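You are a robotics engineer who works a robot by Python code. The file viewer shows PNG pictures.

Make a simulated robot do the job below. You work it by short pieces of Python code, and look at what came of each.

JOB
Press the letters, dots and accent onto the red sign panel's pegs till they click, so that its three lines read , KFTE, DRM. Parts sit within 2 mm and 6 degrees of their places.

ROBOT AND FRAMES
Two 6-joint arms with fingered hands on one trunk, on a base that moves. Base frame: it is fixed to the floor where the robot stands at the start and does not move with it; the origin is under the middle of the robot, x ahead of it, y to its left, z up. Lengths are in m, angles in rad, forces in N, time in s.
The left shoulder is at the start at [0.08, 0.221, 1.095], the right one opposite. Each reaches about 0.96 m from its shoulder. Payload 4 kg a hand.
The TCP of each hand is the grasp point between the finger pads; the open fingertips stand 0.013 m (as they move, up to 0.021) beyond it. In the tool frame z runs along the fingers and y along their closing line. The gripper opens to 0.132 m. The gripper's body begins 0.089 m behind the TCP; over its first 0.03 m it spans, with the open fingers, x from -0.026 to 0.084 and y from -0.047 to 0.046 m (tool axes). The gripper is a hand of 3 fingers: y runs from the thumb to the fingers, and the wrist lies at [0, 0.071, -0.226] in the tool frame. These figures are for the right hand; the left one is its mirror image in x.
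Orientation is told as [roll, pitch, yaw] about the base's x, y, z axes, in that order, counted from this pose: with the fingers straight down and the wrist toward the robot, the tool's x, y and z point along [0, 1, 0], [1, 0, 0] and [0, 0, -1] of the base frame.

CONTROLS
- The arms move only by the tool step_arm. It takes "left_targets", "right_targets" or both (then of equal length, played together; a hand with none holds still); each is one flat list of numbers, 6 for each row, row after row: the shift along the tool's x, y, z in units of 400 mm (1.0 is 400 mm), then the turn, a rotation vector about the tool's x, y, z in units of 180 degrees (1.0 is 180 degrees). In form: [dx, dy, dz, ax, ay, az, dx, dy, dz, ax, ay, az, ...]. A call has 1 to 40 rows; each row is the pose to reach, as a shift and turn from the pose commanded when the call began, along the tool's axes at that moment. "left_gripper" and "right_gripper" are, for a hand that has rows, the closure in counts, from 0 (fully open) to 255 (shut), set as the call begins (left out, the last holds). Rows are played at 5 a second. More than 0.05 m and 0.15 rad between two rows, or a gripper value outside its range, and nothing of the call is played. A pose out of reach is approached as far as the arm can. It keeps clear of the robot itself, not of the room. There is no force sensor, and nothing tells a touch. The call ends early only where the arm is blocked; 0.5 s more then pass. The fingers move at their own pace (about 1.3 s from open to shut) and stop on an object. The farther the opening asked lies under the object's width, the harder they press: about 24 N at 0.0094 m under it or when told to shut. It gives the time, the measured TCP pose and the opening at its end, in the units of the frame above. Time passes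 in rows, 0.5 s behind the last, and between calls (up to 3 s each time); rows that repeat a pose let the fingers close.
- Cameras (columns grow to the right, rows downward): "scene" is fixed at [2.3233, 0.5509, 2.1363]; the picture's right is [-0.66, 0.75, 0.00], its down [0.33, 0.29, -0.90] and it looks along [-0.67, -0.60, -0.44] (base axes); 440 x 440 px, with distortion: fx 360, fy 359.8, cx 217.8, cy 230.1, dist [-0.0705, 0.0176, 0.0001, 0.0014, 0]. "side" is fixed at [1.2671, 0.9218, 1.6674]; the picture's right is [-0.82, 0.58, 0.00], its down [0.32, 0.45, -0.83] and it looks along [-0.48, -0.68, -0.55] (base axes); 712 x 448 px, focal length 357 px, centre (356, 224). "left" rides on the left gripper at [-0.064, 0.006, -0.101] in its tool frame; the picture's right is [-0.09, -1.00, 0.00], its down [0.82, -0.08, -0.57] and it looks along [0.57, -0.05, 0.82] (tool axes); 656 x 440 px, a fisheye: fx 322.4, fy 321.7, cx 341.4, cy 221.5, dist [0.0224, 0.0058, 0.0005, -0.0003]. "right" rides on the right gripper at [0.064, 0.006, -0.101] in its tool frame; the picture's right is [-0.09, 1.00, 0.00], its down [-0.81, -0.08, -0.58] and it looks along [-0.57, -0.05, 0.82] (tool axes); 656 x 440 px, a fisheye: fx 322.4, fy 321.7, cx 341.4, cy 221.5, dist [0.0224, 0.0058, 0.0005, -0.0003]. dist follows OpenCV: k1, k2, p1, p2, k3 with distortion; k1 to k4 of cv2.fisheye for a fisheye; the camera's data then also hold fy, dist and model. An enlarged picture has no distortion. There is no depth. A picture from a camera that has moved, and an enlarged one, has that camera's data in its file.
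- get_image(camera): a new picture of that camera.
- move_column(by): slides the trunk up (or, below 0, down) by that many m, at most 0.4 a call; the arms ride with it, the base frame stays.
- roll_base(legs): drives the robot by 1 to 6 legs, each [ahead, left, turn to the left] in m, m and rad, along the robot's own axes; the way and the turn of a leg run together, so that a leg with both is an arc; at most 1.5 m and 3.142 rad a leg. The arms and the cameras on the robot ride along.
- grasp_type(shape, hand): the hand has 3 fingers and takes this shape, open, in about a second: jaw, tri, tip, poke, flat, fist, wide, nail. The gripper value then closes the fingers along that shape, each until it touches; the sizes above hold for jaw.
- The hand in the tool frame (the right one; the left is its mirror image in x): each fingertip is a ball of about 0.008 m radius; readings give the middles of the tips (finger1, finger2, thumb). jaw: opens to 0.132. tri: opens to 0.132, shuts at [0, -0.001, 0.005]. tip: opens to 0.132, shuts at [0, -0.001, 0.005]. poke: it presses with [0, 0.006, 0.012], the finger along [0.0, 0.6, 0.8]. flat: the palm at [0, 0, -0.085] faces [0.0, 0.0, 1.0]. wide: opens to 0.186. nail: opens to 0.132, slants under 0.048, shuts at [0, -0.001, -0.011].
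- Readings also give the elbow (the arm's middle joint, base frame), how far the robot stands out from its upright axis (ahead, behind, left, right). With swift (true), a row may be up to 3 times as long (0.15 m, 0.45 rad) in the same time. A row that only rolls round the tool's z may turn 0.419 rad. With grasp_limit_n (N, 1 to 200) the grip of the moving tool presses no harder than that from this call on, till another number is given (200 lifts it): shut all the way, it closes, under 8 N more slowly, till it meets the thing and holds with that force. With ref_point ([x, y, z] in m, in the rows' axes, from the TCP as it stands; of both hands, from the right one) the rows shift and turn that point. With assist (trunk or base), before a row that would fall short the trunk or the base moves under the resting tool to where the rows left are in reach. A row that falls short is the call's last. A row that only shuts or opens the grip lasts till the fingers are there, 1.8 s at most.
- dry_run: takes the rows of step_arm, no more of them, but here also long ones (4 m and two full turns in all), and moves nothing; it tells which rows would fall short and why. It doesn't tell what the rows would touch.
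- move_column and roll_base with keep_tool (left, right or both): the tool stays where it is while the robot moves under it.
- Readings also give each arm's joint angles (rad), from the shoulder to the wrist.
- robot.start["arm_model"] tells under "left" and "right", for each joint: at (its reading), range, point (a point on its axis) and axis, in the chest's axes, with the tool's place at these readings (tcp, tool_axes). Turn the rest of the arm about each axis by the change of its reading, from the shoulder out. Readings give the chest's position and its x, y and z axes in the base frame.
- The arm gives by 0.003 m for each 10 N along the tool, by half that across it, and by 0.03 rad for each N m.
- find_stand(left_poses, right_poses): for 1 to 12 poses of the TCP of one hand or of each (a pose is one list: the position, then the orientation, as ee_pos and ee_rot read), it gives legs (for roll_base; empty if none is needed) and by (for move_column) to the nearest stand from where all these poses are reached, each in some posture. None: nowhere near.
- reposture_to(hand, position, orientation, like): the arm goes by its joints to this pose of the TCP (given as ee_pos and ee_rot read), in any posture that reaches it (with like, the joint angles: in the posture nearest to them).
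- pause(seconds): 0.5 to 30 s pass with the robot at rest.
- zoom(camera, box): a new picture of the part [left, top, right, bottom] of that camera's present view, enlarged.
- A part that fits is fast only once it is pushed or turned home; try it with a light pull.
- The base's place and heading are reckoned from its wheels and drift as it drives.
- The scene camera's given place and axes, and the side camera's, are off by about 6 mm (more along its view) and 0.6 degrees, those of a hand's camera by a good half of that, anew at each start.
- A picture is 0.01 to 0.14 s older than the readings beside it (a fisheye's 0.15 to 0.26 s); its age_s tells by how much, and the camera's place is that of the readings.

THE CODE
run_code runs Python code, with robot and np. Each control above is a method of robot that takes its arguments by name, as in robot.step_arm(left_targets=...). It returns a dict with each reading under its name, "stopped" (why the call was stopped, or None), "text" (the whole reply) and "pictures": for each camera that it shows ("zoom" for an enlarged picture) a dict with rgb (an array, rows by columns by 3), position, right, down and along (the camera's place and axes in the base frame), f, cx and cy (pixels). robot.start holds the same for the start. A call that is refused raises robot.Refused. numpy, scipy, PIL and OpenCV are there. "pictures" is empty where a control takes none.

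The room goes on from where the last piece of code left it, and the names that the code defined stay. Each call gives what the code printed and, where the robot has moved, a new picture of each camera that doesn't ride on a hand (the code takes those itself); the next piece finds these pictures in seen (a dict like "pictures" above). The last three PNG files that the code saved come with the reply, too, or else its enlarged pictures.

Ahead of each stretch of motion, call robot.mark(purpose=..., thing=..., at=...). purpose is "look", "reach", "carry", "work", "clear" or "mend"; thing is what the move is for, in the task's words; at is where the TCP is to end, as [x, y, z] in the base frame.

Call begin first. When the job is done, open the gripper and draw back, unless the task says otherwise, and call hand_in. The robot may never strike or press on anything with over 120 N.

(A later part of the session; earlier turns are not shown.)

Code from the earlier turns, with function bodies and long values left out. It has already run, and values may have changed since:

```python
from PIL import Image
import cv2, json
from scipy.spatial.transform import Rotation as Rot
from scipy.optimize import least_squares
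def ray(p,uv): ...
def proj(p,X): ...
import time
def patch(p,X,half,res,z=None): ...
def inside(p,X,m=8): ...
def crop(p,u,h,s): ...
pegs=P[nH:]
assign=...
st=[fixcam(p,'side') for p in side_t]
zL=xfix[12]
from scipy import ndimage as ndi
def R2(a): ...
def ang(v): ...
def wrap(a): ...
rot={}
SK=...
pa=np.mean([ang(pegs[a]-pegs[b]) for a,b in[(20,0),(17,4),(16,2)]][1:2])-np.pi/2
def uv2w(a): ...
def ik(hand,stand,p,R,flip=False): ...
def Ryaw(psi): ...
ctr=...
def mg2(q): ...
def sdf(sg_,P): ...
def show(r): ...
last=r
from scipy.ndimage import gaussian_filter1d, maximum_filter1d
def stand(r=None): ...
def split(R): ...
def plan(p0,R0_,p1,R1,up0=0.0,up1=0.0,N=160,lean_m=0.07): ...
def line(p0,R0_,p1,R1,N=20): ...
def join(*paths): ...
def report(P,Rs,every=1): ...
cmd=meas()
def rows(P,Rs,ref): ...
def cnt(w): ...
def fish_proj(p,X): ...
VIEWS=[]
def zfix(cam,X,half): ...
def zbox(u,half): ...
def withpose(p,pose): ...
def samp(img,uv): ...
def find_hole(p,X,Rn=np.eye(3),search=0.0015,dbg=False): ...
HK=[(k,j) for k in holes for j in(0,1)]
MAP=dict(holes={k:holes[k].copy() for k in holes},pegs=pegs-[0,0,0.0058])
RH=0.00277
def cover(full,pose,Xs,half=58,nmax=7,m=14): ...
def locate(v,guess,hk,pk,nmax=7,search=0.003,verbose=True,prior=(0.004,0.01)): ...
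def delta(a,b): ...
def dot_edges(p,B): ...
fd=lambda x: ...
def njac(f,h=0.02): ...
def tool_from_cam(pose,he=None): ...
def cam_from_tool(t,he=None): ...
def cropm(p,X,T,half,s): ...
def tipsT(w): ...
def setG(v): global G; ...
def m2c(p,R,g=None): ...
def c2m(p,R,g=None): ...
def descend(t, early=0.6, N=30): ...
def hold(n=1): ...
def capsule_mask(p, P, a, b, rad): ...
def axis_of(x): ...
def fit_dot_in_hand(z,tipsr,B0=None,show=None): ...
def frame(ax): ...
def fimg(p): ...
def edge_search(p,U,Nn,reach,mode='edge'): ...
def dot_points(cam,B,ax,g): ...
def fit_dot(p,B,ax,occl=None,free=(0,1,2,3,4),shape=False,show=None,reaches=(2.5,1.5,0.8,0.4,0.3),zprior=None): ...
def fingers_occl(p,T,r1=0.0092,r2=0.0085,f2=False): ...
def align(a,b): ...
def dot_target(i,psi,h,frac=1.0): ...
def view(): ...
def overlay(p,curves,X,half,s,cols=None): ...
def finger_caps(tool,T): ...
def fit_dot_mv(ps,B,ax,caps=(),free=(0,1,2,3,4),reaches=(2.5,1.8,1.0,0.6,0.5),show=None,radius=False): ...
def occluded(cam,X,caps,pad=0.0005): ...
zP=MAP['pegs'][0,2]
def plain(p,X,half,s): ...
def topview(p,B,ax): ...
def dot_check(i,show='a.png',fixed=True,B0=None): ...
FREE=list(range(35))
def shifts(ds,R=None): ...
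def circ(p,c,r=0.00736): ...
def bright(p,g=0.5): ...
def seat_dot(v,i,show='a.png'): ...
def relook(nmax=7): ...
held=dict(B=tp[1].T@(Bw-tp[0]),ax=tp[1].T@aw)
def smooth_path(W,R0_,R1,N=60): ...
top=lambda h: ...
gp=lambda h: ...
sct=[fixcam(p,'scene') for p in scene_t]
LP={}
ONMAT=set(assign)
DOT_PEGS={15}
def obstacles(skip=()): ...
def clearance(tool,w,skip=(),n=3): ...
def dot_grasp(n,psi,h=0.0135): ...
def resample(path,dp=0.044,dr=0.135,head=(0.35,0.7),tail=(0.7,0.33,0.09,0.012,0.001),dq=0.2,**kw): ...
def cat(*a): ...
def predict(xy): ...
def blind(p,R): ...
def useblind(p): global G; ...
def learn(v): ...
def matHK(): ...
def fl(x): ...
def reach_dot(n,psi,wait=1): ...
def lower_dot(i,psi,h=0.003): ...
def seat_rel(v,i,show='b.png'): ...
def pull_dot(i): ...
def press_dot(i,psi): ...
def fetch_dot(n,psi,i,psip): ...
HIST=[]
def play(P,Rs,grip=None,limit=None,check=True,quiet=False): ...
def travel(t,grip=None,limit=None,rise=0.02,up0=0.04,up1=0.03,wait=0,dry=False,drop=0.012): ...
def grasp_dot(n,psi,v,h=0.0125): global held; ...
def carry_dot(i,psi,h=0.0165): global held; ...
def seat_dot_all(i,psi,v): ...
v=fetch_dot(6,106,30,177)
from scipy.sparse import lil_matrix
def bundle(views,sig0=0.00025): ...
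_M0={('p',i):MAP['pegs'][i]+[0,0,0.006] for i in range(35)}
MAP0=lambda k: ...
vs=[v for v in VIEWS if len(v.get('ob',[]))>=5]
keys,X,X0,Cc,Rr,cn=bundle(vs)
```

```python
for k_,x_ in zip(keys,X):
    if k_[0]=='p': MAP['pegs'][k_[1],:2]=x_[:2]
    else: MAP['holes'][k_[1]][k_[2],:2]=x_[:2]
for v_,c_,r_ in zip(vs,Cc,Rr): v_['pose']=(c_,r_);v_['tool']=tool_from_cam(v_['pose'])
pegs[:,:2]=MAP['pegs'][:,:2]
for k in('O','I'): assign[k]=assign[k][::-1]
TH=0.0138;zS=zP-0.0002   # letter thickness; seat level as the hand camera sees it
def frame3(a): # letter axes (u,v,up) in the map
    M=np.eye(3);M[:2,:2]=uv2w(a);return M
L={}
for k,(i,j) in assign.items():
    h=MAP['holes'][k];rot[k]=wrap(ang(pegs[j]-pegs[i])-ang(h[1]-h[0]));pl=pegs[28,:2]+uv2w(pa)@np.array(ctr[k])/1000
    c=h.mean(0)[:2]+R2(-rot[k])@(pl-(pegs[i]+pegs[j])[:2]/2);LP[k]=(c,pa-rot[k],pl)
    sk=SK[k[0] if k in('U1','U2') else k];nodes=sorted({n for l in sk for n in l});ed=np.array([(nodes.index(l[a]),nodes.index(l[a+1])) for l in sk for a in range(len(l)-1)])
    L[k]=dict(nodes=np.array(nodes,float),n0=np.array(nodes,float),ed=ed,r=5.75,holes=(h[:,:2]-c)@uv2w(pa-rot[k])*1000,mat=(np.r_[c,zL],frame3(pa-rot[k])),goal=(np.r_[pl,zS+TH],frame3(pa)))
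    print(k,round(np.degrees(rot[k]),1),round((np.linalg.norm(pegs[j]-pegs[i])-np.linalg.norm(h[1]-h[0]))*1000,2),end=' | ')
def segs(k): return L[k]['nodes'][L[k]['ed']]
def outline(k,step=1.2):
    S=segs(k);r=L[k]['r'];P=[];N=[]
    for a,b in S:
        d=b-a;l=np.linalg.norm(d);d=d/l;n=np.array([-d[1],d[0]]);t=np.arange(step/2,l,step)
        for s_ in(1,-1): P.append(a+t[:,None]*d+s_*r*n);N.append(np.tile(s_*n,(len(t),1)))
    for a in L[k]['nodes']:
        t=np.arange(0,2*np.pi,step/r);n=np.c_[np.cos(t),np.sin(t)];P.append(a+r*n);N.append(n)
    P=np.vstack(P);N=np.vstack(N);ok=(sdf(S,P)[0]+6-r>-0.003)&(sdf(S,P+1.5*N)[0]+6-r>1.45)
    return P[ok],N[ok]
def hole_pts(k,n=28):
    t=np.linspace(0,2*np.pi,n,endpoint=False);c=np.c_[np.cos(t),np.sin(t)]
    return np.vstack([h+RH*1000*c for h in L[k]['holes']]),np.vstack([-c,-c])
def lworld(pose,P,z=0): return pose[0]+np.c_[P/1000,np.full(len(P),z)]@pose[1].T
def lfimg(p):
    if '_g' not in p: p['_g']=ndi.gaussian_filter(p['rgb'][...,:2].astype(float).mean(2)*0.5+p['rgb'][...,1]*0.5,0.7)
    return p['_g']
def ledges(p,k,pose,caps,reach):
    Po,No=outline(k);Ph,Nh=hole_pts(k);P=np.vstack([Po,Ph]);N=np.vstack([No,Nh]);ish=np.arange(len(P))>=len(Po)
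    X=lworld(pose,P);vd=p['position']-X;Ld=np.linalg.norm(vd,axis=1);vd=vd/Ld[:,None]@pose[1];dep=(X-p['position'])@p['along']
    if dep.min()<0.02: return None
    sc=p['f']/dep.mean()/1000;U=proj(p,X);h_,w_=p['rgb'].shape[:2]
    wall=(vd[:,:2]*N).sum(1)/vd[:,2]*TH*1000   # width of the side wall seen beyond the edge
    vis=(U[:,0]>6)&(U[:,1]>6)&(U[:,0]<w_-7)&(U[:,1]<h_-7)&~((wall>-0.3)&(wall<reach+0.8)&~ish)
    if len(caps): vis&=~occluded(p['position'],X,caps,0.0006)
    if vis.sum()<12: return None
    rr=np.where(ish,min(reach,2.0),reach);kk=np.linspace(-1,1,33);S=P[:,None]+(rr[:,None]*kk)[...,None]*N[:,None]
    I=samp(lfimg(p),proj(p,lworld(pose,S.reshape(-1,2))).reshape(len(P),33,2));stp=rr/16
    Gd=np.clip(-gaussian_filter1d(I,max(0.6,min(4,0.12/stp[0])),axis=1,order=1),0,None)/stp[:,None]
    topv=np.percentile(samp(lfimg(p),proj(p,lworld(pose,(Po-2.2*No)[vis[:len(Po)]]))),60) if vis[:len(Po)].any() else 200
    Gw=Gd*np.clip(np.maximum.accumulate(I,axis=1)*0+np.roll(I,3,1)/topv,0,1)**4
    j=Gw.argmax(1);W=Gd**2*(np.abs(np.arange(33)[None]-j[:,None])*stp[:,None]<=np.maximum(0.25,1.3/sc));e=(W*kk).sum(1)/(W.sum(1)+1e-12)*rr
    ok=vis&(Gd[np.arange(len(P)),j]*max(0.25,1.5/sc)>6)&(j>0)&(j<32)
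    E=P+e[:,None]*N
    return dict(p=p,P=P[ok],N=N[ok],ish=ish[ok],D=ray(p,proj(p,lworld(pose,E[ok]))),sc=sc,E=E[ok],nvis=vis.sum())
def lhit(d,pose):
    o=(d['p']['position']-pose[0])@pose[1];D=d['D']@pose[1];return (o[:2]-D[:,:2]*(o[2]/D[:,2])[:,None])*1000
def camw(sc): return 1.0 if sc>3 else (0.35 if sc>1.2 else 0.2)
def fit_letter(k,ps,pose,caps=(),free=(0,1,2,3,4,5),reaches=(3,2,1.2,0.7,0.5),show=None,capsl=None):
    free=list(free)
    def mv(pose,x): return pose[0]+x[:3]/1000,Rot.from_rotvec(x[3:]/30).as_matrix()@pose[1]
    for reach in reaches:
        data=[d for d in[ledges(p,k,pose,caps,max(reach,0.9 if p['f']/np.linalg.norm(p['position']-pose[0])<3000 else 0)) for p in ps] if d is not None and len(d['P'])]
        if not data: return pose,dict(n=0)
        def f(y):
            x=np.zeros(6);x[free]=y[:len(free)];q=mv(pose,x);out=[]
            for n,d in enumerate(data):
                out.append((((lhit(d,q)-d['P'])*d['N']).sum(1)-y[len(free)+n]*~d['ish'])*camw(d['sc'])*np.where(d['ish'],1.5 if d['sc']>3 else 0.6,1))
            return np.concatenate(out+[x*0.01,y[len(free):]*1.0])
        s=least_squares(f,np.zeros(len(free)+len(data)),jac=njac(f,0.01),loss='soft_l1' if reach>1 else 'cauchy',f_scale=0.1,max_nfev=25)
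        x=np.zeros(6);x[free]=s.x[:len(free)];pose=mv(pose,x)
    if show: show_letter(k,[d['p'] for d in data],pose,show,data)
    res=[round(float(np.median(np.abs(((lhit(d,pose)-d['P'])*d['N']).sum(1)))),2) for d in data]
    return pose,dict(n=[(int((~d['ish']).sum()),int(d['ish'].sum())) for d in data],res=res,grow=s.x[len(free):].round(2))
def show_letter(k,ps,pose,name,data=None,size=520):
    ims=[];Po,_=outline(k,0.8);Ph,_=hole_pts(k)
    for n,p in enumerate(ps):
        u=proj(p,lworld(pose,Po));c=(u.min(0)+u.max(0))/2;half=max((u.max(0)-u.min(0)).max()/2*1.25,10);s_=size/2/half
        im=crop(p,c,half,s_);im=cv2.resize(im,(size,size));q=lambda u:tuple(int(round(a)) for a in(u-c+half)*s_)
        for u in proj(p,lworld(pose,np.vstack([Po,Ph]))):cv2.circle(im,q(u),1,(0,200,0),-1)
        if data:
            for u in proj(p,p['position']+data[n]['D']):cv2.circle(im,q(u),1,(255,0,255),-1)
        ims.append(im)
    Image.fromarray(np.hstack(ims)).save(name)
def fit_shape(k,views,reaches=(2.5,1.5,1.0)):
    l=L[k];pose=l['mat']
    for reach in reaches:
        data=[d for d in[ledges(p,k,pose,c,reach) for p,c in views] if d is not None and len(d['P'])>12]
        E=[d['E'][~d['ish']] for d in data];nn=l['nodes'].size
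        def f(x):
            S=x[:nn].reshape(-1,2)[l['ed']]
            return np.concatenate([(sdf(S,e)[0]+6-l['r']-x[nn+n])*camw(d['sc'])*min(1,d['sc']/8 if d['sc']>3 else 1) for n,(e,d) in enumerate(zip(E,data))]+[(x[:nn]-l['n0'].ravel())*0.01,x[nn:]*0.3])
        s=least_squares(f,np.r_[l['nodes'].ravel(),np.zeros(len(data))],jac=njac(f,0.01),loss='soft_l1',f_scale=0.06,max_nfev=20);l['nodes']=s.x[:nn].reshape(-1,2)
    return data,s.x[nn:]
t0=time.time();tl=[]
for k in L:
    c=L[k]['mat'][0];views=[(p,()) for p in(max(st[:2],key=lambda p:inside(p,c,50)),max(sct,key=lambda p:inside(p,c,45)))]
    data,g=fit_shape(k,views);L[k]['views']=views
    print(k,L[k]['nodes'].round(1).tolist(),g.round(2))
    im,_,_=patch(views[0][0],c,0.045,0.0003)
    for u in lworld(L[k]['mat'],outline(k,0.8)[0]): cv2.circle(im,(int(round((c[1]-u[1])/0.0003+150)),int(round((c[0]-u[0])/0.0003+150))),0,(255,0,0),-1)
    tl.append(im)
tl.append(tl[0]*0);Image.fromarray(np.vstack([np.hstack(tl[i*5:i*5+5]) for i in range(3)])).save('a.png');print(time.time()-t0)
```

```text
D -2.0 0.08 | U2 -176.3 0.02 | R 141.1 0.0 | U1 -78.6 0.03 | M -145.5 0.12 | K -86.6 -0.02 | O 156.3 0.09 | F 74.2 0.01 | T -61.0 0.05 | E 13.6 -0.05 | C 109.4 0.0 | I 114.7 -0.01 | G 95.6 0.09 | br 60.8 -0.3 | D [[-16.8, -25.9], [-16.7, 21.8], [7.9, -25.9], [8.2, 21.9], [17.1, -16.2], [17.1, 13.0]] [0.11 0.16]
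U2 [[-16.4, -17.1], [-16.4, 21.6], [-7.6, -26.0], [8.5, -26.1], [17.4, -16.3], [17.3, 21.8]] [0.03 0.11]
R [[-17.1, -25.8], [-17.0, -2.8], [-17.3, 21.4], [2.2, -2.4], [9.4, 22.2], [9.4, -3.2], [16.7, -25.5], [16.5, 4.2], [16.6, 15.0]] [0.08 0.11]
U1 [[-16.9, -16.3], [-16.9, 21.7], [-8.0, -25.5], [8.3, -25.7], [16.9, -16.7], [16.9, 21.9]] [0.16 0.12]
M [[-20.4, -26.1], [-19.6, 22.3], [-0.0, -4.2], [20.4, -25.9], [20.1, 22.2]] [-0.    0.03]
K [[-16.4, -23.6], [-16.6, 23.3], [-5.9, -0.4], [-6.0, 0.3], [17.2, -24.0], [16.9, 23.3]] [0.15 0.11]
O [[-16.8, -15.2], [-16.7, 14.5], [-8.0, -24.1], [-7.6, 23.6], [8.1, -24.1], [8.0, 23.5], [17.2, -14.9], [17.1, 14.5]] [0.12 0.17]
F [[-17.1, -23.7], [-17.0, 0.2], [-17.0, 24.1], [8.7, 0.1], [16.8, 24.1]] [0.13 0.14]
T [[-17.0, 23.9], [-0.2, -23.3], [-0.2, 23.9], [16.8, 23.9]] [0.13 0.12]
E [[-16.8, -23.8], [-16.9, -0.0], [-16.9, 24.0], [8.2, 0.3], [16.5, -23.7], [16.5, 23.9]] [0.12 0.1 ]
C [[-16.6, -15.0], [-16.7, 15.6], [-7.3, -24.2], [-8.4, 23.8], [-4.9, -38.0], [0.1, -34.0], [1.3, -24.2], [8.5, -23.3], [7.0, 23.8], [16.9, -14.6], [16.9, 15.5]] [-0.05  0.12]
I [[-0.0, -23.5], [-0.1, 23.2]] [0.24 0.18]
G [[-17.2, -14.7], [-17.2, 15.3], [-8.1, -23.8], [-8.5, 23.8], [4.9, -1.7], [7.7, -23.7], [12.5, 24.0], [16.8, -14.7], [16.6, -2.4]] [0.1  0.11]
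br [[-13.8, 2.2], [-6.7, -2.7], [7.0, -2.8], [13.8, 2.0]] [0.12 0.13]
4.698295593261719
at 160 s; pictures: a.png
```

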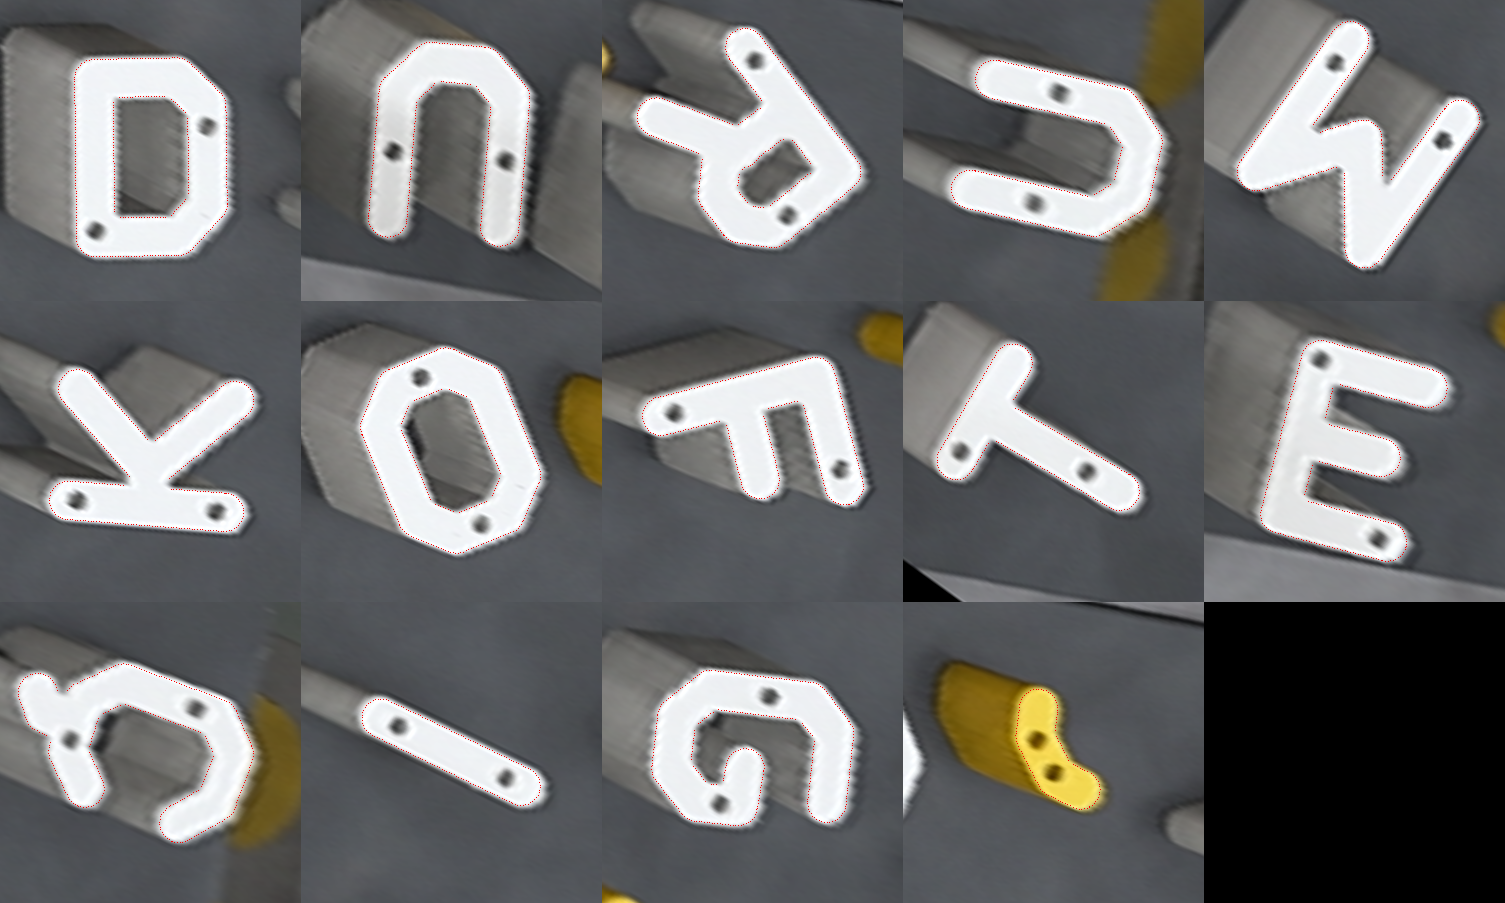

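```python
def grasp_geom(k,phi,pt):
    S=segs(k);yd=np.array([-np.sin(np.radians(phi)),np.cos(np.radians(phi))]);xd=np.array([-yd[1],yd[0]]);pt=np.array(pt,float)
    def hitb(s,sign):
        t=np.arange(60,-40,-0.05);d,vv=sdf(S,pt+s*xd+(sign*t)[:,None]*yd);i=np.argmax(d<8);n=vv[i]/np.linalg.norm(vv[i]);return sign*t[i],round(np.degrees(np.arctan2(n@xd,sign*n@yd)))
    f1,f2,t=hitb(-11.7,1),hitb(11.7,1),hitb(0,-1);yf=(f1[0]+f2[0])/2
    return dict(phi=phi,c=pt+yd*((yf+t[0])/2+0.5),w=(yf-t[0]-17)/1000,ang=(f1[1],f2[1],t[1]),df=round(f1[0]-f2[0],1))
GR={'br':grasp_geom('br',180,(0,0)),'O':grasp_geom('O',-90,(0,0)),'C':grasp_geom('C',-90,(0,0.4)),'I':grasp_geom('I',-90,(0,0)),'G':grasp_geom('G',-84,(0,-1)),
'F':grasp_geom('F',-108.5,(12.8,12.1)),'R':grasp_geom('R',-90,(0,-10.5)),'K':grasp_geom('K',90,(0,0)),'E':grasp_geom('E',90,(0,0.2)),'T':grasp_geom('T',90,(0,-6)),
'U2':grasp_geom('U2',-90,(0,2)),'D':grasp_geom('D',-90,(0,-1.6)),'U1':grasp_geom('U1',90,(0,2)),'M':grasp_geom('M',-90,(0,-8))}
def ltool(k,pose,h=0.0115,g=None):
    g=g or GR[k];a=ang(pose[1][:2,1]);return lworld(pose,g['c'][None],-TH+h+0.0045)[0],Ryaw(a+np.radians(g['phi']))
def obstacles(skip=(),onmat=None):
    ob=[];onmat=ONMAT if onmat is None else onmat
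    for k in assign:
        if k in skip: continue
        ps_=L[k]['mat'] if k in onmat else L[k]['goal']
        ob.append((k,lambda P,k=k,q=ps_:sdf(segs(k),(P-q[0][:2])@q[1][:2,:2]*1000)[0]/1000,ps_[0][2]))
        if k in onmat:
            for i in assign[k]: ob.append((('p',i),lambda P,i=i:np.linalg.norm(P-pegs[i,:2],axis=1)-0.0024,zP+0.0095))
    for i in DOT_PEGS: ob.append((('D',i),lambda P,i=i:np.linalg.norm(P-pegs[i,:2],axis=1)-0.0074,zP+0.018))
    return ob
def clearance(tool,w,skip=(),n=2,onmat=None):
    caps=finger_caps(tool,tipsT(w));out=[]
    for nm,f,H in obstacles(skip,onmat):
        best=(9,None)
        for ci in(0,3,6):
            a,b,r=caps[ci];P=a+np.linspace(0,1,13)[:,None]*(b-a)
            d=np.hypot(np.clip(f(P[:,:2]),0,None),np.clip(P[:,2]-H,0,None))-0.008
            if d.min()<best[0]:best=(d.min(),'f1 f2 th'.split()[ci//3])
        out.append((round(float(best[0])*1000,1),nm,best[1]))
    return sorted(out,key=lambda o:o[0])[:n]
def zrange(tools,lim=0.03):
    s=stand();ok=[zc for zc in np.arange(1.30,1.585,0.01) if min(mg2(ik('left',s[:3]+(zc,),blind(*t)[0]+[0,0,dz],t[1])) for t in tools for dz in(-0.005,0.026))>lim]
    return (round(ok[0],2),round(ok[-1],2)) if ok else None
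def survey(order):
    on=set(ONMAT)
    for k in order:
        g=GR[k];a=ltool(k,L[k]['mat']);b=ltool(k,L[k]['goal'])
        print(k,'c',g['c'].round(1),'w %.1f'%(g['w']*1000),g['ang'],g['df'],'yaw %.0f>%.0f'%(np.degrees(split(a[1])[0]),np.degrees(split(b[1])[0])),'trunk',zrange([a]),zrange([b]))
        print('     mat',clearance(a,g['w']+0.012,[k],2,on),'panel',clearance(b,g['w']+0.006,[k],2,on));on.discard(k)
survey(list(GR))
```

```text
br c [-0.  -2.8] w 10.1 (-21, 20, 1) -0.2 yaw 118>179 trunk (np.float64(1.3), np.float64(1.58)) (np.float64(1.35), np.float64(1.53))
     mat [(3.7, 'O', 'f1'), (47.0, 'F', 'th')] panel [(11.2, ('p', 31), 'f1'), (19.8, ('p', 32), 'f2')]
O c [0.7 0. ] w 44.8 (0, 0, 0) 0.0 yaw 112>-91 trunk (np.float64(1.3), np.float64(1.58)) (np.float64(1.3), np.float64(1.58))
     mat [(60.8, 'D', 'f2'), (91.7, 'F', 'th')] panel [(6.1, ('p', 14), 'f1'), (22.3, ('D', 24), 'f2')]
C c [0.4 0.4] w 44.1 (14, -14, 0) 0.0 yaw 159>-91 trunk (np.float64(1.3), np.float64(1.58)) (np.float64(1.3), np.float64(1.47))
     mat [(30.7, 'U1', 'f2'), (54.0, 'R', 'th')] panel [(20.3, ('p', 29), 'f2'), (20.4, ('p', 28), 'f1')]
I c [0.5 0. ] w 11.0 (0, 0, 0) 0.0 yaw 154>-91 trunk (np.float64(1.3), np.float64(1.58)) (np.float64(1.3), np.float64(1.49))
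     mat [(30.1, 'G', 'f2'), (51.7, 'K', 'f1')] panel [(15.4, 'C', 'th'), (17.8, ('p', 31), 'f2')]
G c [-2.1 -1.2] w 40.4 (-5, -58, 6) 7.1 yaw 179>-85 trunk (np.float64(1.3), np.float64(1.58)) (np.float64(1.3), np.float64(1.49))
     mat [(43.7, 'U2', 'f1'), (53.1, 'E', 'f2')] panel [(14.2, 'I', 'th'), (22.5, 'br', 'f2')]
F c [-1.9 17. ] w 42.7 (4, -4, -8) -0.0 yaw 176>-110 trunk (np.float64(1.3), np.float64(1.57)) (np.float64(1.3), np.float64(1.58))
     mat [(64.4, 'R', 'f2'), (71.3, 'K', 'f1')] panel [(4.7, ('D', 24), 'th'), (5.3, 'O', 'th')]
R c [  0.1 -10.5] w 44.3 (14, -12, 0) 0.1 yaw 128>-91 trunk (np.float64(1.44), np.float64(1.5)) (np.float64(1.33), np.float64(1.58))
     mat [(145.7, 'K', 'f1'), (170.2, 'U1', 'f2')] panel [(4.6, ('p', 3), 'f2'), (8.6, ('p', 13), 'th')]
K c [-8.8  0. ] w 27.5 (0, 0, 44) 0.1 yaw 175>89 trunk (np.float64(1.3), np.float64(1.58)) (np.float64(1.46), np.float64(1.48))
     mat [(55.5, 'D', 'f1'), (67.1, 'M', 'f1')] panel [(13.3, 'O', 'th'), (36.0, ('D', 25), 'th')]
E c [-4.8  0.2] w 36.0 (0, 0, 0) 0.0 yaw 75>89 trunk (np.float64(1.3), np.float64(1.58)) (np.float64(1.42), np.float64(1.58))
     mat [(7.7, 'U2', 'f2'), (86.1, 'U1', 'th')] panel [(18.7, ('p', 8), 'f2'), (26.1, ('D', 4), 'f2')]
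T c [-0.7 -6. ] w 10.9 (0, 0, 0) -0.0 yaw 150>89 trunk (np.float64(1.45), np.float64(1.58)) (np.float64(1.46), np.float64(1.58))
     mat [(65.3, 'M', 'th'), (134.8, 'D', 'th')] panel [(11.7, 'E', 'th'), (17.0, 'F', 'f1')]
U2 c [1. 2.] w 44.7 (0, 0, 0) 0.0 yaw 85>-91 trunk (np.float64(1.3), np.float64(1.58)) (np.float64(1.3), np.float64(1.58))
     mat [(49.1, 'M', 'f1'), (104.1, 'U1', 'th')] panel [(-1.5, 'R', 'f1'), (5.2, ('p', 19), 'th')]
D c [ 0.7 -1.6] w 44.8 (0, 0, 0) 0.0 yaw -89>-91 trunk (np.float64(1.53), np.float64(1.58)) (np.float64(1.3), np.float64(1.58))
     mat [(103.7, 'M', 'f1'), (121.6, ('p', 0), 'th')] panel [(-0.7, 'U2', 'f1'), (19.2, ('D', 17), 'f2')]
U1 c [-0.5  2. ] w 44.8 (0, 0, 0) 0.0 yaw 167>89 trunk (np.float64(1.3), np.float64(1.58)) (np.float64(1.51), np.float64(1.58))
     mat [(198.2, 'M', 'f1'), (484.8, ('p', 0), 'f1')] panel [(-0.8, 'R', 'f1'), (12.7, ('p', 1), 'th')]
M c [ 0.6 -8. ] w 51.3 (0, 0, 1) 0.1 yaw 54>-91 trunk (np.float64(1.42), np.float64(1.58)) (np.float64(1.42), np.float64(1.58))
     mat [(261.0, 'E', 'f1'), (264.6, 'U1', 'f2')] panel [(-3.5, 'U1', 'th'), (35.8, ('D', 4), 'th')]
at 160 s; pictures: none, as the robot has not moved
```

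```python
res=[]
for phi in list(range(-150,-125,2))+list(range(-92,-72,2)):
    yd=np.array([-np.sin(np.radians(phi)),np.cos(np.radians(phi))]);xd=np.array([-yd[1],yd[0]])
    for s_ in np.arange(-10,10.1,1):
        g=grasp_geom('G',phi,s_*xd)
        if abs(g['df'])<0.8 and g['w']>0.04: res.append((max(np.abs(g['ang'])),phi,s_,g))
res.sort(key=lambda r:r[0])
for r in res[:6]:print(r,zrange([ltool('G',L['G'][q],g=r[3]) for q in('mat','goal')]))
def reach_letter(k,extra=0.012,wait=1,dry=False,hov_h=0.026):
    g=ltool(k,L[k]['mat']);hov=(g[0]+[0,0,hov_h],g[1]);t=blind(*hov);w=GR[k]['w']+extra
    if dry: return travel(t,wait=wait,dry=True)
    robot.mark(purpose='reach',thing=NAME[k],at=fl(blind(*g)[0]))
    travel(t,grip=cnt(w),wait=wait);useblind(hov[0])
    return see_mat(k,hov)
def lzoom(v,k,pose,campose):
    u=fish_proj(withpose(v['full'],campose),lworld(pose,outline(k,3)[0]));c=(u.min(0)+u.max(0))/2
    return zbox(c,max(55,(u.max(0)-u.min(0)).max()/2+14))
def see_mat(k,hov=None):
    v=view();guess=cam_from_tool(c2m(*cmd));v['lz']=lzoom(v,k,L[k]['mat'],guess)
    Xs=np.array([MAP['holes'][a][b] for a,b in matHK() if a!=k]+[MAP['pegs'][i]+[0,0,0.006] for i in FREE]).reshape(-1,3)
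    v['z']=[v['lz']]+(cover(v['full'],guess,Xs,nmax=5) if len(Xs) else [])
    locate(v,guess,matHK(),FREE,search=0.004,prior=(0.003,0.003));setG(v)
    caps=finger_caps(v['tool'],last['left_fingertips']);p=withpose(v['lz'],v['pose'])
    pose,info=fit_letter(k,[p],L[k]['mat'],caps,free=(0,1,2,5),show='a.png');d=delta(pose,L[k]['mat'])
    print('letter seen off by mm',(d[0]*1000).round(2),np.degrees(d[1]).round(2),info);v['letter']=pose;v['caps']=caps;v['p']=p
    if hov is not None: print('hover off by',((v['tool'][0]-hov[0])*1000).round(1))
    if len(v['ob'])>=4: learn(v)
    return v
NAME={k:'letter '+k[0] for k in L};NAME['br']='accent';NAME['C']='letter Ç'
robot.mark(purpose='clear',thing='dot',at=fl(cmd[0]+[0,0,0.02]))
v=reach_letter('br',extra=0.012)
```

```text
(np.int64(8), -82, np.float64(9.0), {'phi': -82, 'c': array([-0.9679,  8.9524]), 'w': np.float64(0.04297500000000341), 'ang': (8, -5, 8), 'df': np.float64(0.3)}) (np.float64(1.3), np.float64(1.47))
(np.int64(9), -82, np.float64(8.0), {'phi': -82, 'c': array([-0.903 ,  7.9517]), 'w': np.float64(0.043125000000003404), 'ang': (4, -9, 8), 'df': np.float64(0.5)}) (np.float64(1.3), np.float64(1.47))
(np.int64(10), -80, np.float64(8.0), {'phi': -80, 'c': array([-0.983 ,  7.9501]), 'w': np.float64(0.043325000000003396), 'ang': (6, -7, 10), 'df': np.float64(-0.4)}) (np.float64(1.3), np.float64(1.47))
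(np.int64(10), -80, np.float64(9.0), {'phi': -80, 'c': array([-1.0704,  8.9501]), 'w': np.float64(0.043100000000003406), 'ang': (10, -3, 10), 'df': np.float64(-0.7)}) (np.float64(1.3), np.float64(1.47))
(np.int64(11), -80, np.float64(7.0), {'phi': -80, 'c': array([-0.9078,  6.9479]), 'w': np.float64(0.043425000000003385), 'ang': (2, -11, 10), 'df': np.float64(-0.2)}) (np.float64(1.3), np.float64(1.47))
(np.int64(12), -82, np.float64(10.0), {'phi': -82, 'c': array([-1.0575,  9.9497]), 'w': np.float64(0.04277500000000342), 'ang': (12, -1, 8), 'df': np.float64(0.1)}) (np.float64(1.3), np.float64(1.47))
rows 18 stopped None t 165.0 pos [ 0.796  -0.4504  0.9337] err mm [-2.1 -2.5  2.9] rot err [0.1  0.05 0.01] w 0.0229 chest 1.4399
seen br.0:0.01 br.1:0.02 O.0:0.05 F.0:0.02 F.1:0.00 O.1:0.01 D.1:0.07 U1.0:0.03 I.0:0.01 I.1:0.02 G.0:0.03
tool in map [ 0.7922 -0.439   0.9348] yaw 117.98 lean [0.07 0.04] cmd-map mm [ 5.9 -8.9 -4.1] [-0.07 -0.04 -0.02]
letter seen off by mm [0.76 0.62 2.15] [ 0.    0.   -0.41] {'n': [(65, 56)], 'res': [0.1], 'grow': array([0.13])}
hover off by [-1.1 -2.5  1.2]
at 165 s; pictures: scene, side, a.png
```

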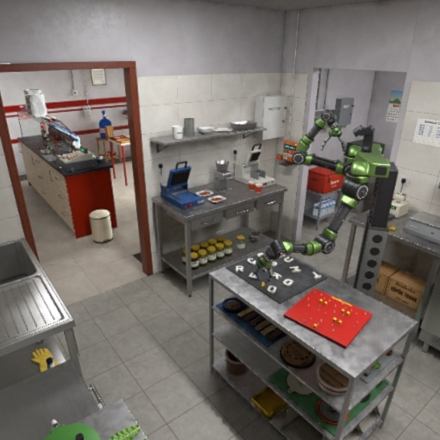

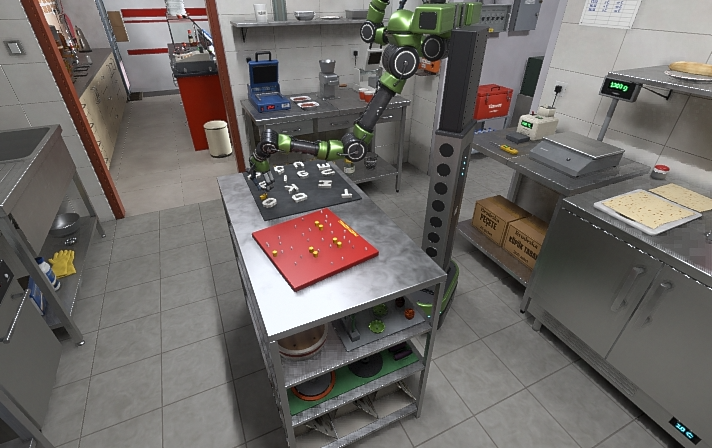

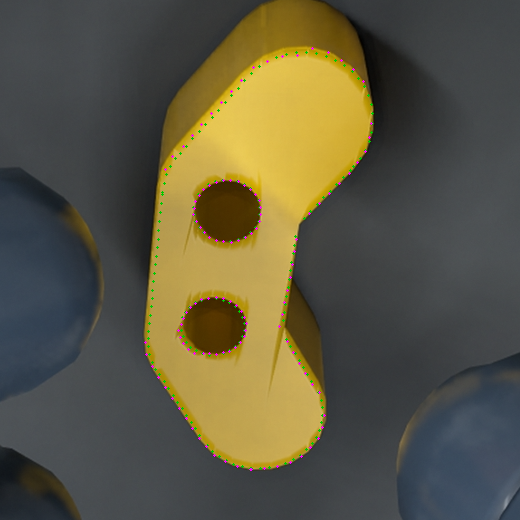

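```python
GR['G']=grasp_geom('G',-82,(-1,8.3))
def refine_shape(k,v):
    pose,info=fit_letter(k,[v['p']],L[k]['mat'],v['caps'],free=(0,1,5));d=delta(pose,L[k]['mat'])
    v['letter']=pose;L[k]['n0']=L[k]['nodes'].copy()
    data,g=fit_shape(k,[(v['p'],v['caps'])]+L[k]['views'],reaches=(0.9,0.6))
    L[k]['r']+=g[0];print('on plane: off',(d[0]*1000).round(2),np.degrees(d[1][2]).round(2),'nodes moved',np.abs(L[k]['nodes']-L[k]['n0']).max().round(2),'r',L[k]['r'].round(2))
    pose,info=fit_letter(k,[v['p']],L[k]['mat'],v['caps'],show='a.png',reaches=(1,0.6,0.5));d=delta(pose,L[k]['mat'])
    print('free fit off',(d[0]*1000).round(2),np.degrees(d[1]).round(2),info)
refine_shape('br',v)
def rel(a,b): return a[1].T@(b[0]-a[0]),a[1].T@b[1]
def comp(a,b): return a[0]+a[1]@b[0],a[1]@b[1]
def inv(a): return -a[1].T@a[0],a[1].T
def tiltdeg(R): return np.degrees(np.cross([0,0,1.],R[:,2])[:2]).round(1)
def grasp_letter(k,v,limit,h=0.0115):
    global held
    want=ltool(k,v['letter'],h);t=m2c(*want)
    play(*resample(descend(t),dp=0.014,head=(0.6,),tail=(0.5,0.1)),quiet=True)
    r=play(*hold(1),grip=255,limit=limit);ONMAT.discard(k)
    w=view();guess=cam_from_tool(c2m(*cmd));w['lz']=lzoom(w,k,v['letter'],guess)
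    if len(ONMAT)>=1: locate(w,guess,matHK(),FREE,nmax=5,search=0.003,verbose=False,prior=(0.002,0.003))
    else: w['pose']=guess;w['ob']=[]
    setG(w);tp=w['tool'];caps=finger_caps(tp,r['left_fingertips']);ps=[withpose(w['lz'],w['pose'])]
    pose,info=fit_letter(k,ps,v['letter'],caps,show='b.png',reaches=(3,2.5,1.5,1,0.6,0.5));held=rel(tp,pose);d=delta(pose,v['letter'])
    print('off wanted',((tp[0]-want[0])*1000).round(1),len(w['ob']),'tips',r['left_fingertips']);print('letter moved',(d[0]*1000).round(2),np.degrees(d[1]).round(1),info)
    print('ball centres over its bottom',((np.array(r['left_fingertips'])-held[0])@held[1][:,2]*1000+TH*1000).round(1))
    return w
w=grasp_letter('br',v,5)
```

```text
on plane: off [-0.13  0.08  0.  ] 0.08 nodes moved 0.37 r 6.07
free fit off [0.58 0.39 1.51] [-0.31 -1.26  0.06] {'n': [(69, 56)], 'res': [0.04], 'grow': array([-0.05])}
rows 1 stopped None t 167.6 pos [ 0.7967 -0.4457  0.9056] err mm [-2.3 -0.4  2. ] rot err [ 0.17  0.1  -0.05] w 0.0079 chest 1.4399
tool in map [ 0.7931 -0.4339  0.9066] yaw 117.99 lean [0.08 0.03] cmd-map mm [  6.  -11.4  -3. ] [-0.15 -0.07  0.04]
off wanted [-0.1  2.5 -1.1] 7 tips [[-0.012, 0.0102, 0.006], [0.0125, 0.0119, 0.0042], [0.0001, -0.0131, 0.0038]]
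letter moved [-0.22  1.68  1.13] [-2.2 -1.  -0.8] {'n': [(50, 56)], 'res': [0.04], 'grow': array([-0.04])}
ball centres over its bottom [ 8.4 10.2  9.6]
at 168 s; pictures: scene, side, a.png, b.png
```

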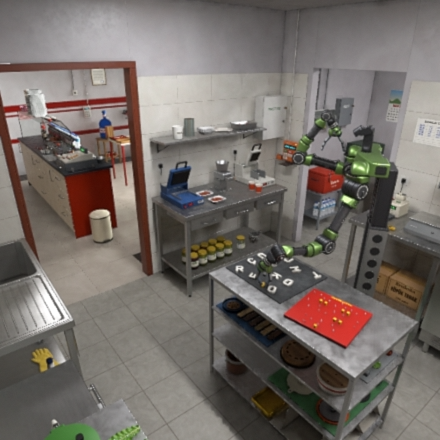

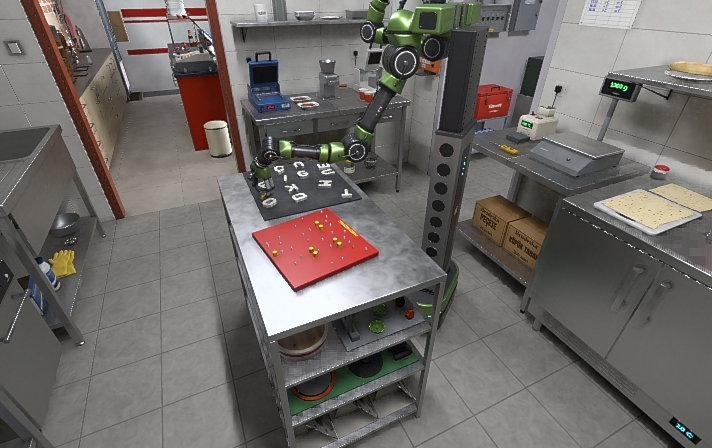

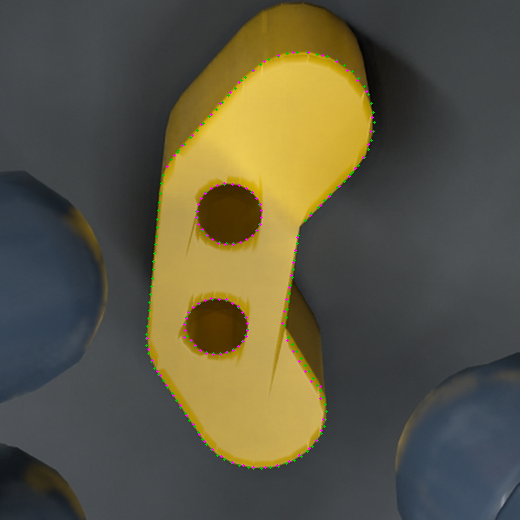

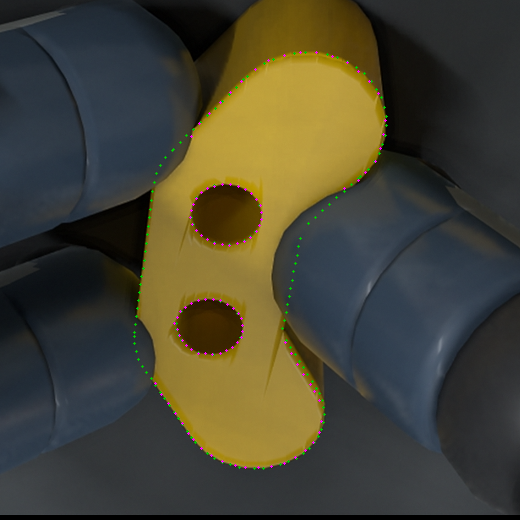

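```python
def holes_refit(k,v):
    l=L[k];out=[]
    for h in l['holes']:
        X=lworld(l['mat'],h[None])[0]
        f=None if occluded(v['p']['position'],lworld(l['mat'],hole_pts(k)[0][np.linalg.norm(hole_pts(k)[0]-h,axis=1)<3]),v['caps']).mean()>0.2 else find_hole(v['p'],X)
        out.append(h if f is None else (f[0]-l['mat'][0])@l['mat'][1][:,:2]*1000)
    out=np.array(out);print('holes moved',(out-l['holes']).round(2).tolist(),'spacing',np.linalg.norm(out[1]-out[0]).round(2),'pegs',(np.linalg.norm(pegs[assign[k][0]]-pegs[assign[k][1]])*1000).round(2));l['holes']=out
    i,j=assign[k];a=ang(pegs[j]-pegs[i])-ang(out[1]-out[0])+np.pi/2
    if k=='br': a=pa-ang(out[1]-out[0])+(np.pi if abs(wrap(ang(out[1]-out[0])))>1.5 else 0)
    l['goal']=(np.r_[(pegs[i]+pegs[j])[:2]/2-uv2w(a)@out.mean(0)/1000,zS+TH],frame3(a));print('goal angle',np.degrees(wrap(a)).round(2))
holes_refit('br',v);refine_shape('br',v)
SS=(0.049,-0.2018,-1.134)
def jhist(upto):
    Q=[]
    for P,Rs,s_,clk in HIST:
        if clk<=upto+1e-6: Q+=[ik('left',SS+(round(s_[3],2),),p,R) for p,R in zip(P,Rs)]
    return np.array([q for q in Q if q is not None])
def since_rev(Q):
    out=[]
    for j in range(6):
        d=np.diff(Q[:,j])[::-1];d=d[np.abs(d)>1e-6];s_=np.sign(d[0]);n=np.argmax(np.sign(d)!=s_) if (np.sign(d)!=s_).any() else len(d);out.append(d[:n].sum())
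    return np.array(out)
def jerr(v):
    t=tool_from_cam(v['pose']);p=np.array([0.75,-0.15,0.92]);pc=p+(t[0]-p)*1.008+np.array([5.0,-9.6,-2.7])/1000;s_=SS+(round(v['r']['chest position'][2],2),)
    return ik('left',s_,pc,t[1])-ik('left',s_,*v['cmd'])
for v_ in VIEWS:
    if 'pose' in v_ and v_['r']['clock']>117 and len(v_['ob'])>=5:
        print(v_['r']['clock'],'err mrad',(jerr(v_)*1000).round(1),'since',(since_rev(jhist(v_['r']['clock']))*1000).round(1))
```

```text
holes moved [[0.01, 0.01], [0.02, 0.02]] spacing 10.93 pegs 10.62
goal angle -0.8
on plane: off [0.01 0.01 0.  ] 0.1 nodes moved 0.11 r 6.07
free fit off [0.63 0.44 1.69] [-0.71 -1.73 -0.05] {'n': [(80, 56)], 'res': [0.04], 'grow': array([-0.06])}
123.4 err mrad [-1.5  5.7 -8.4 -1.5 -0.2  2.4] since [-1606.7    -7.9  -435.1     2.5   234.7   -22.4]
125.9 err mrad [-0.6 -0.  -0.3 -1.7  0.   1.8] since [-1607.7   -28.5  -486.1     7.7   300.4   -57.8]
131.8 err mrad [ 2.3  4.  -8.1  0.9  1.4 -6.3] since [1611.4   -3.5 -886.1    2.8  220.5 -452.1]
140.0 err mrad [-1.7  0.2 -6.8 -2.5  5.9 -1.8] since [-37.9   0.2  12.7  -0.8 -10.2   8. ]
145.9 err mrad [ -2.8   9.5 -14.5  -6.3   4.6   1.9] since [-1201.1   326.9  -641.9     8.    486.1   -22.4]
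148.3 err mrad [-0.6  0.9 -2.7 -1.2  3.3  0.6] since [   3.9    3.1 -723.6   36.5  557.9  -69.1]
152.6 err mrad [-2.5  1.   1.3 -3.5 -0.1  2.2] since [ 904.9  237.6 -494.2    5.6  294.4  -11.6]
160.4 err mrad [ -0.7   6.7 -17.7  -0.1   6.6  -3.6] since [-11.7  -1.9  16.6  -2.8 -14.2   4.6]
165.0 err mrad [-6.   3.3 -0.5 -4.6 -1.2  7.4] since [-678.    -5.4 -111.   198.3   64.  -322.1]
167.6 err mrad [-2.   0.5  0.5 -3.  -2.4  2.5] since [   5.4  -14.  -177.4  213.1  131.1 -360.8]
at 168 s; pictures: a.png
```

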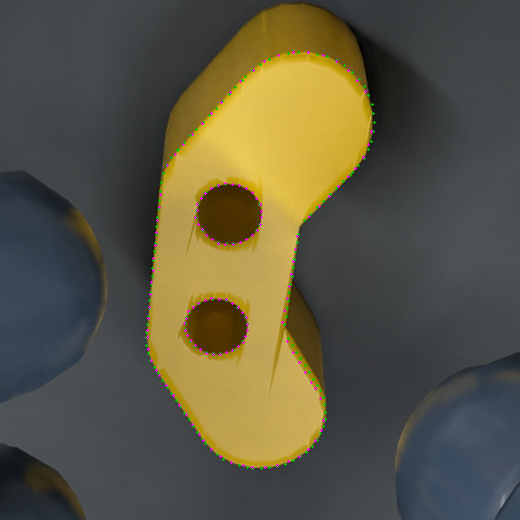

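```python
OFFS=[(np.array(a),np.array(b)) for a,b in[((0.438,-0.636),(2.6,-13.8,-2.4)),((0.779,-0.598),(4.8,-12.4,-2.6)),((0.793,-0.434),(6.0,-11.4,-3.0)),((0.822,-0.293),(5.6,-11.4,-3.5)),((0.731,0.038),(5.7,-8.6,-3.0)),((0.736,0.034),(5.2,-8.6,-2.2)),((0.827,0.063),(5.7,-7.8,-2.8)),((0.938,-0.016),(6.0,-8.3,-3.3)),((0.73,-0.08),(4.8,-9.1,-2.7)),((0.604,-0.296),(4.6,-11.7,-3.0))]]
def travel(t,grip=None,limit=None,rise=0.02,up0=0.04,up1=0.025,wait=0,dry=False,drop=0.016):
    pre=line(cmd[0],cmd[1],cmd[0]+[0,0,rise],cmd[1],N=6);post=line(t[0]+[0,0,drop],t[1],t[0],t[1],N=6)
    path=join(pre,plan(pre[0][-1],cmd[1],post[0][0],t[1],up0,up1),post)
    rs=resample(path,head=(0.2,0.5,0.8),tail=(0.75,0.5,0.3,0.18,0.1,0.045,0.012,0.002))
    if wait: rs=cat((np.array([cmd[0]+[0,0,0.0003*(i+1)] for i in range(wait)]),[cmd[1]]*wait),rs)
    if dry: report(*rs,2);print(robot.dry_run(left_targets=rows(rs[0][:40],rs[1][:40],cmd))['text'][:400]);return rs
    if len(rs[0])>40:
        play(rs[0][:28],rs[1][:28],grip,limit);return play(rs[0][28:],rs[1][28:])
    return play(*rs,grip,limit)
def fit_letter(k,ps,pose,caps=(),free=(0,1,2,3,4,5),reaches=(3,2,1.2,0.7,0.5),show=None,prior=0.01):
    free=list(free);nf=len(free)
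    def mv(pose,x): return pose[0]+x[:3]/1000,Rot.from_rotvec(x[3:]/30).as_matrix()@pose[1]
    for reach in reaches:
        data=[d for d in[ledges(p,k,pose,caps,max(reach,0.9 if p['f']/np.linalg.norm(p['position']-pose[0])<3000 else 0)) for p in ps] if d is not None and len(d['P'])]
        if not data: return pose,dict(n=[(0,0)],res=[9])
        def f(y):
            x=np.zeros(6);x[free]=y[:nf];q=mv(pose,x);out=[]
            for n,d in enumerate(data):
                out.append((((lhit(d,q)-d['P'])*d['N']).sum(1)-np.where(d['ish'],y[nf+2*n+1],y[nf+2*n]))*camw(d['sc'])*np.where(d['ish'],1.5 if d['sc']>3 else 0.6,1))
            return np.concatenate(out+[x*prior,y[nf:]*0.5])
        s=least_squares(f,np.zeros(nf+2*len(data)),jac=njac(f,0.01),loss='soft_l1' if reach>1 else 'cauchy',f_scale=0.1,max_nfev=25)
        x=np.zeros(6);x[free]=s.x[:nf];pose=mv(pose,x)
    if show: show_letter(k,[d['p'] for d in data],pose,show,data)
    res=[round(float(np.median(np.abs(((lhit(d,pose)-d['P'])*d['N']).sum(1)))),2) for d in data]
    return pose,dict(n=[(int((~d['ish']).sum()),int(d['ish'].sum())) for d in data],res=res,grow=s.x[nf:].round(2).tolist())
pose,info=fit_letter('br',[v['p']],L['br']['mat'],v['caps'],reaches=(1,0.6,0.5));d=delta(pose,L['br']['mat']);print('check on mat',(d[0]*1000).round(2),np.degrees(d[1]).round(2),info)
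pose,info=fit_letter('br',[withpose(w['lz'],w['pose'])],comp(w['tool'],held),finger_caps(w['tool'],last['left_fingertips']),reaches=(1,0.6,0.5));held=rel(w['tool'],pose);print(delta(pose,L['br']['mat']))
def lgoal(k,h,keep=0.0):
    g=L[k]['goal'];return comp((g[0]+[0,0,h],g[1]),inv(held))
def mouths(k,pose):
    m=lworld(pose,L[k]['holes'],-TH);return (m-np.c_[pegs[list(assign[k]),:2],[zS,zS]])*1000
def see_held(k,show='a.png',nmax=7):
    global held
    v=view();guess=cam_from_tool(c2m(*cmd));v['lz']=lzoom(v,k,comp(c2m(*cmd),held),guess)
    hk=[(a,b) for a in DONE for b in(0,1)]
    locate(v,guess,hk,FREE,nmax=nmax,search=0.004,verbose=False);setG(v);tp=v['tool'];p0=comp(tp,held)
    caps=finger_caps(tp,last['left_fingertips']);v['side']=zfix('side',p0[0],37);v['scene']=zfix('scene',p0[0],36);ps=[withpose(v['lz'],v['pose']),v['side'],v['scene']]
    ph,info=fit_letter(k,ps[:1],p0,caps,reaches=(2.5,1.5,1,0.6,0.5));print('hand: mouths-pegs',mouths(k,ph).round(2).tolist(),'tilt',tiltdeg(ph[1]),info)
    pa_,info=fit_letter(k,ps,ph,caps,show=show,reaches=(1.5,1,0.6,0.5));print('all:  mouths-pegs',mouths(k,pa_).round(2).tolist(),'tilt',tiltdeg(pa_[1]),info)
    h2=rel(tp,pa_);print('refs',len(v['ob']),'slid in hand',((h2[0]-held[0])*1000).round(2),'static offset',(predict(tp[0][:2])*1000).round(1),'tips',last['left_fingertips'])
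    held=h2;v['letter']=pa_;v['m']=mouths(k,pa_);v['dis']=np.abs(mouths(k,ph)-v['m'])[:,:2].max();return v
DONE=[]
def carry_letter(k,h=0.0165,dry=False,up0=0.04,up1=0.025):
    hov=lgoal(k,h);t=blind(*hov)
    if dry: return travel(t,rise=0.025,dry=True,up0=up0,up1=up1)
    robot.mark(purpose='carry',thing=NAME[k],at=fl(t[0]-[0,0,h]))
    travel(t,rise=0.025,up0=up0,up1=up1);useblind(hov[0])
    for i in assign[k]: FREE.remove(i)
    return see_held(k)
print(ik('left',stand(),*blind(*lgoal('br',0.0165))))
v=carry_letter('br')
```

```text
check on mat [0.32 0.23 0.89] [-0.69 -1.25 -0.02] {'n': [(80, 56)], 'res': [0.04], 'grow': [-0.02, -0.03]}
(array([-0.0005,  0.0016,  0.0008]), array([-0.0452, -0.0185, -0.0143]))
[ 1.2807  0.6633  0.9921  0.0985 -1.014   2.9695]
rows 18 stopped None t 171.7 pos [ 0.9372 -0.0881  0.9334] err mm [-2.6  1.8  1.4] rot err [-0.03  0.06  0.03] w 0.0 chest 1.4406
tool in map [ 0.9337 -0.0807  0.9347] yaw -179.95 lean [0.38 3.05] cmd-map mm [ 6.1 -9.2 -2.7] [-0.07 -0.19  0.  ]
hand: mouths-pegs [[3.32, 13.03, 39.48], [3.36, 12.72, 39.64]] tilt [ -1.3 -22.5] {'n': [(14, 9)], 'res': [0.12], 'grow': [0.09, 0.03]}
all:  mouths-pegs [[2.22, 12.9, 38.77], [2.36, 12.59, 38.6]] tilt [  0.6 -18.4] {'n': [(16, 11), (16, 17), (15, 2)], 'res': [0.1, 0.53, 0.31], 'grow': [0.03, 0.05, 0.11, -0.53, 0.31, 0.02]}
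refs 12 slid in hand [-12.4    3.49 -22.67] static offset [ 6.1 -8.9 -3.2] tips [[-0.012, 0.0033, 0.0047], [0.0121, 0.004, 0.0039], [0.0009, -0.0053, 0.003]]
at 172 s; pictures: scene, side, a.png
```

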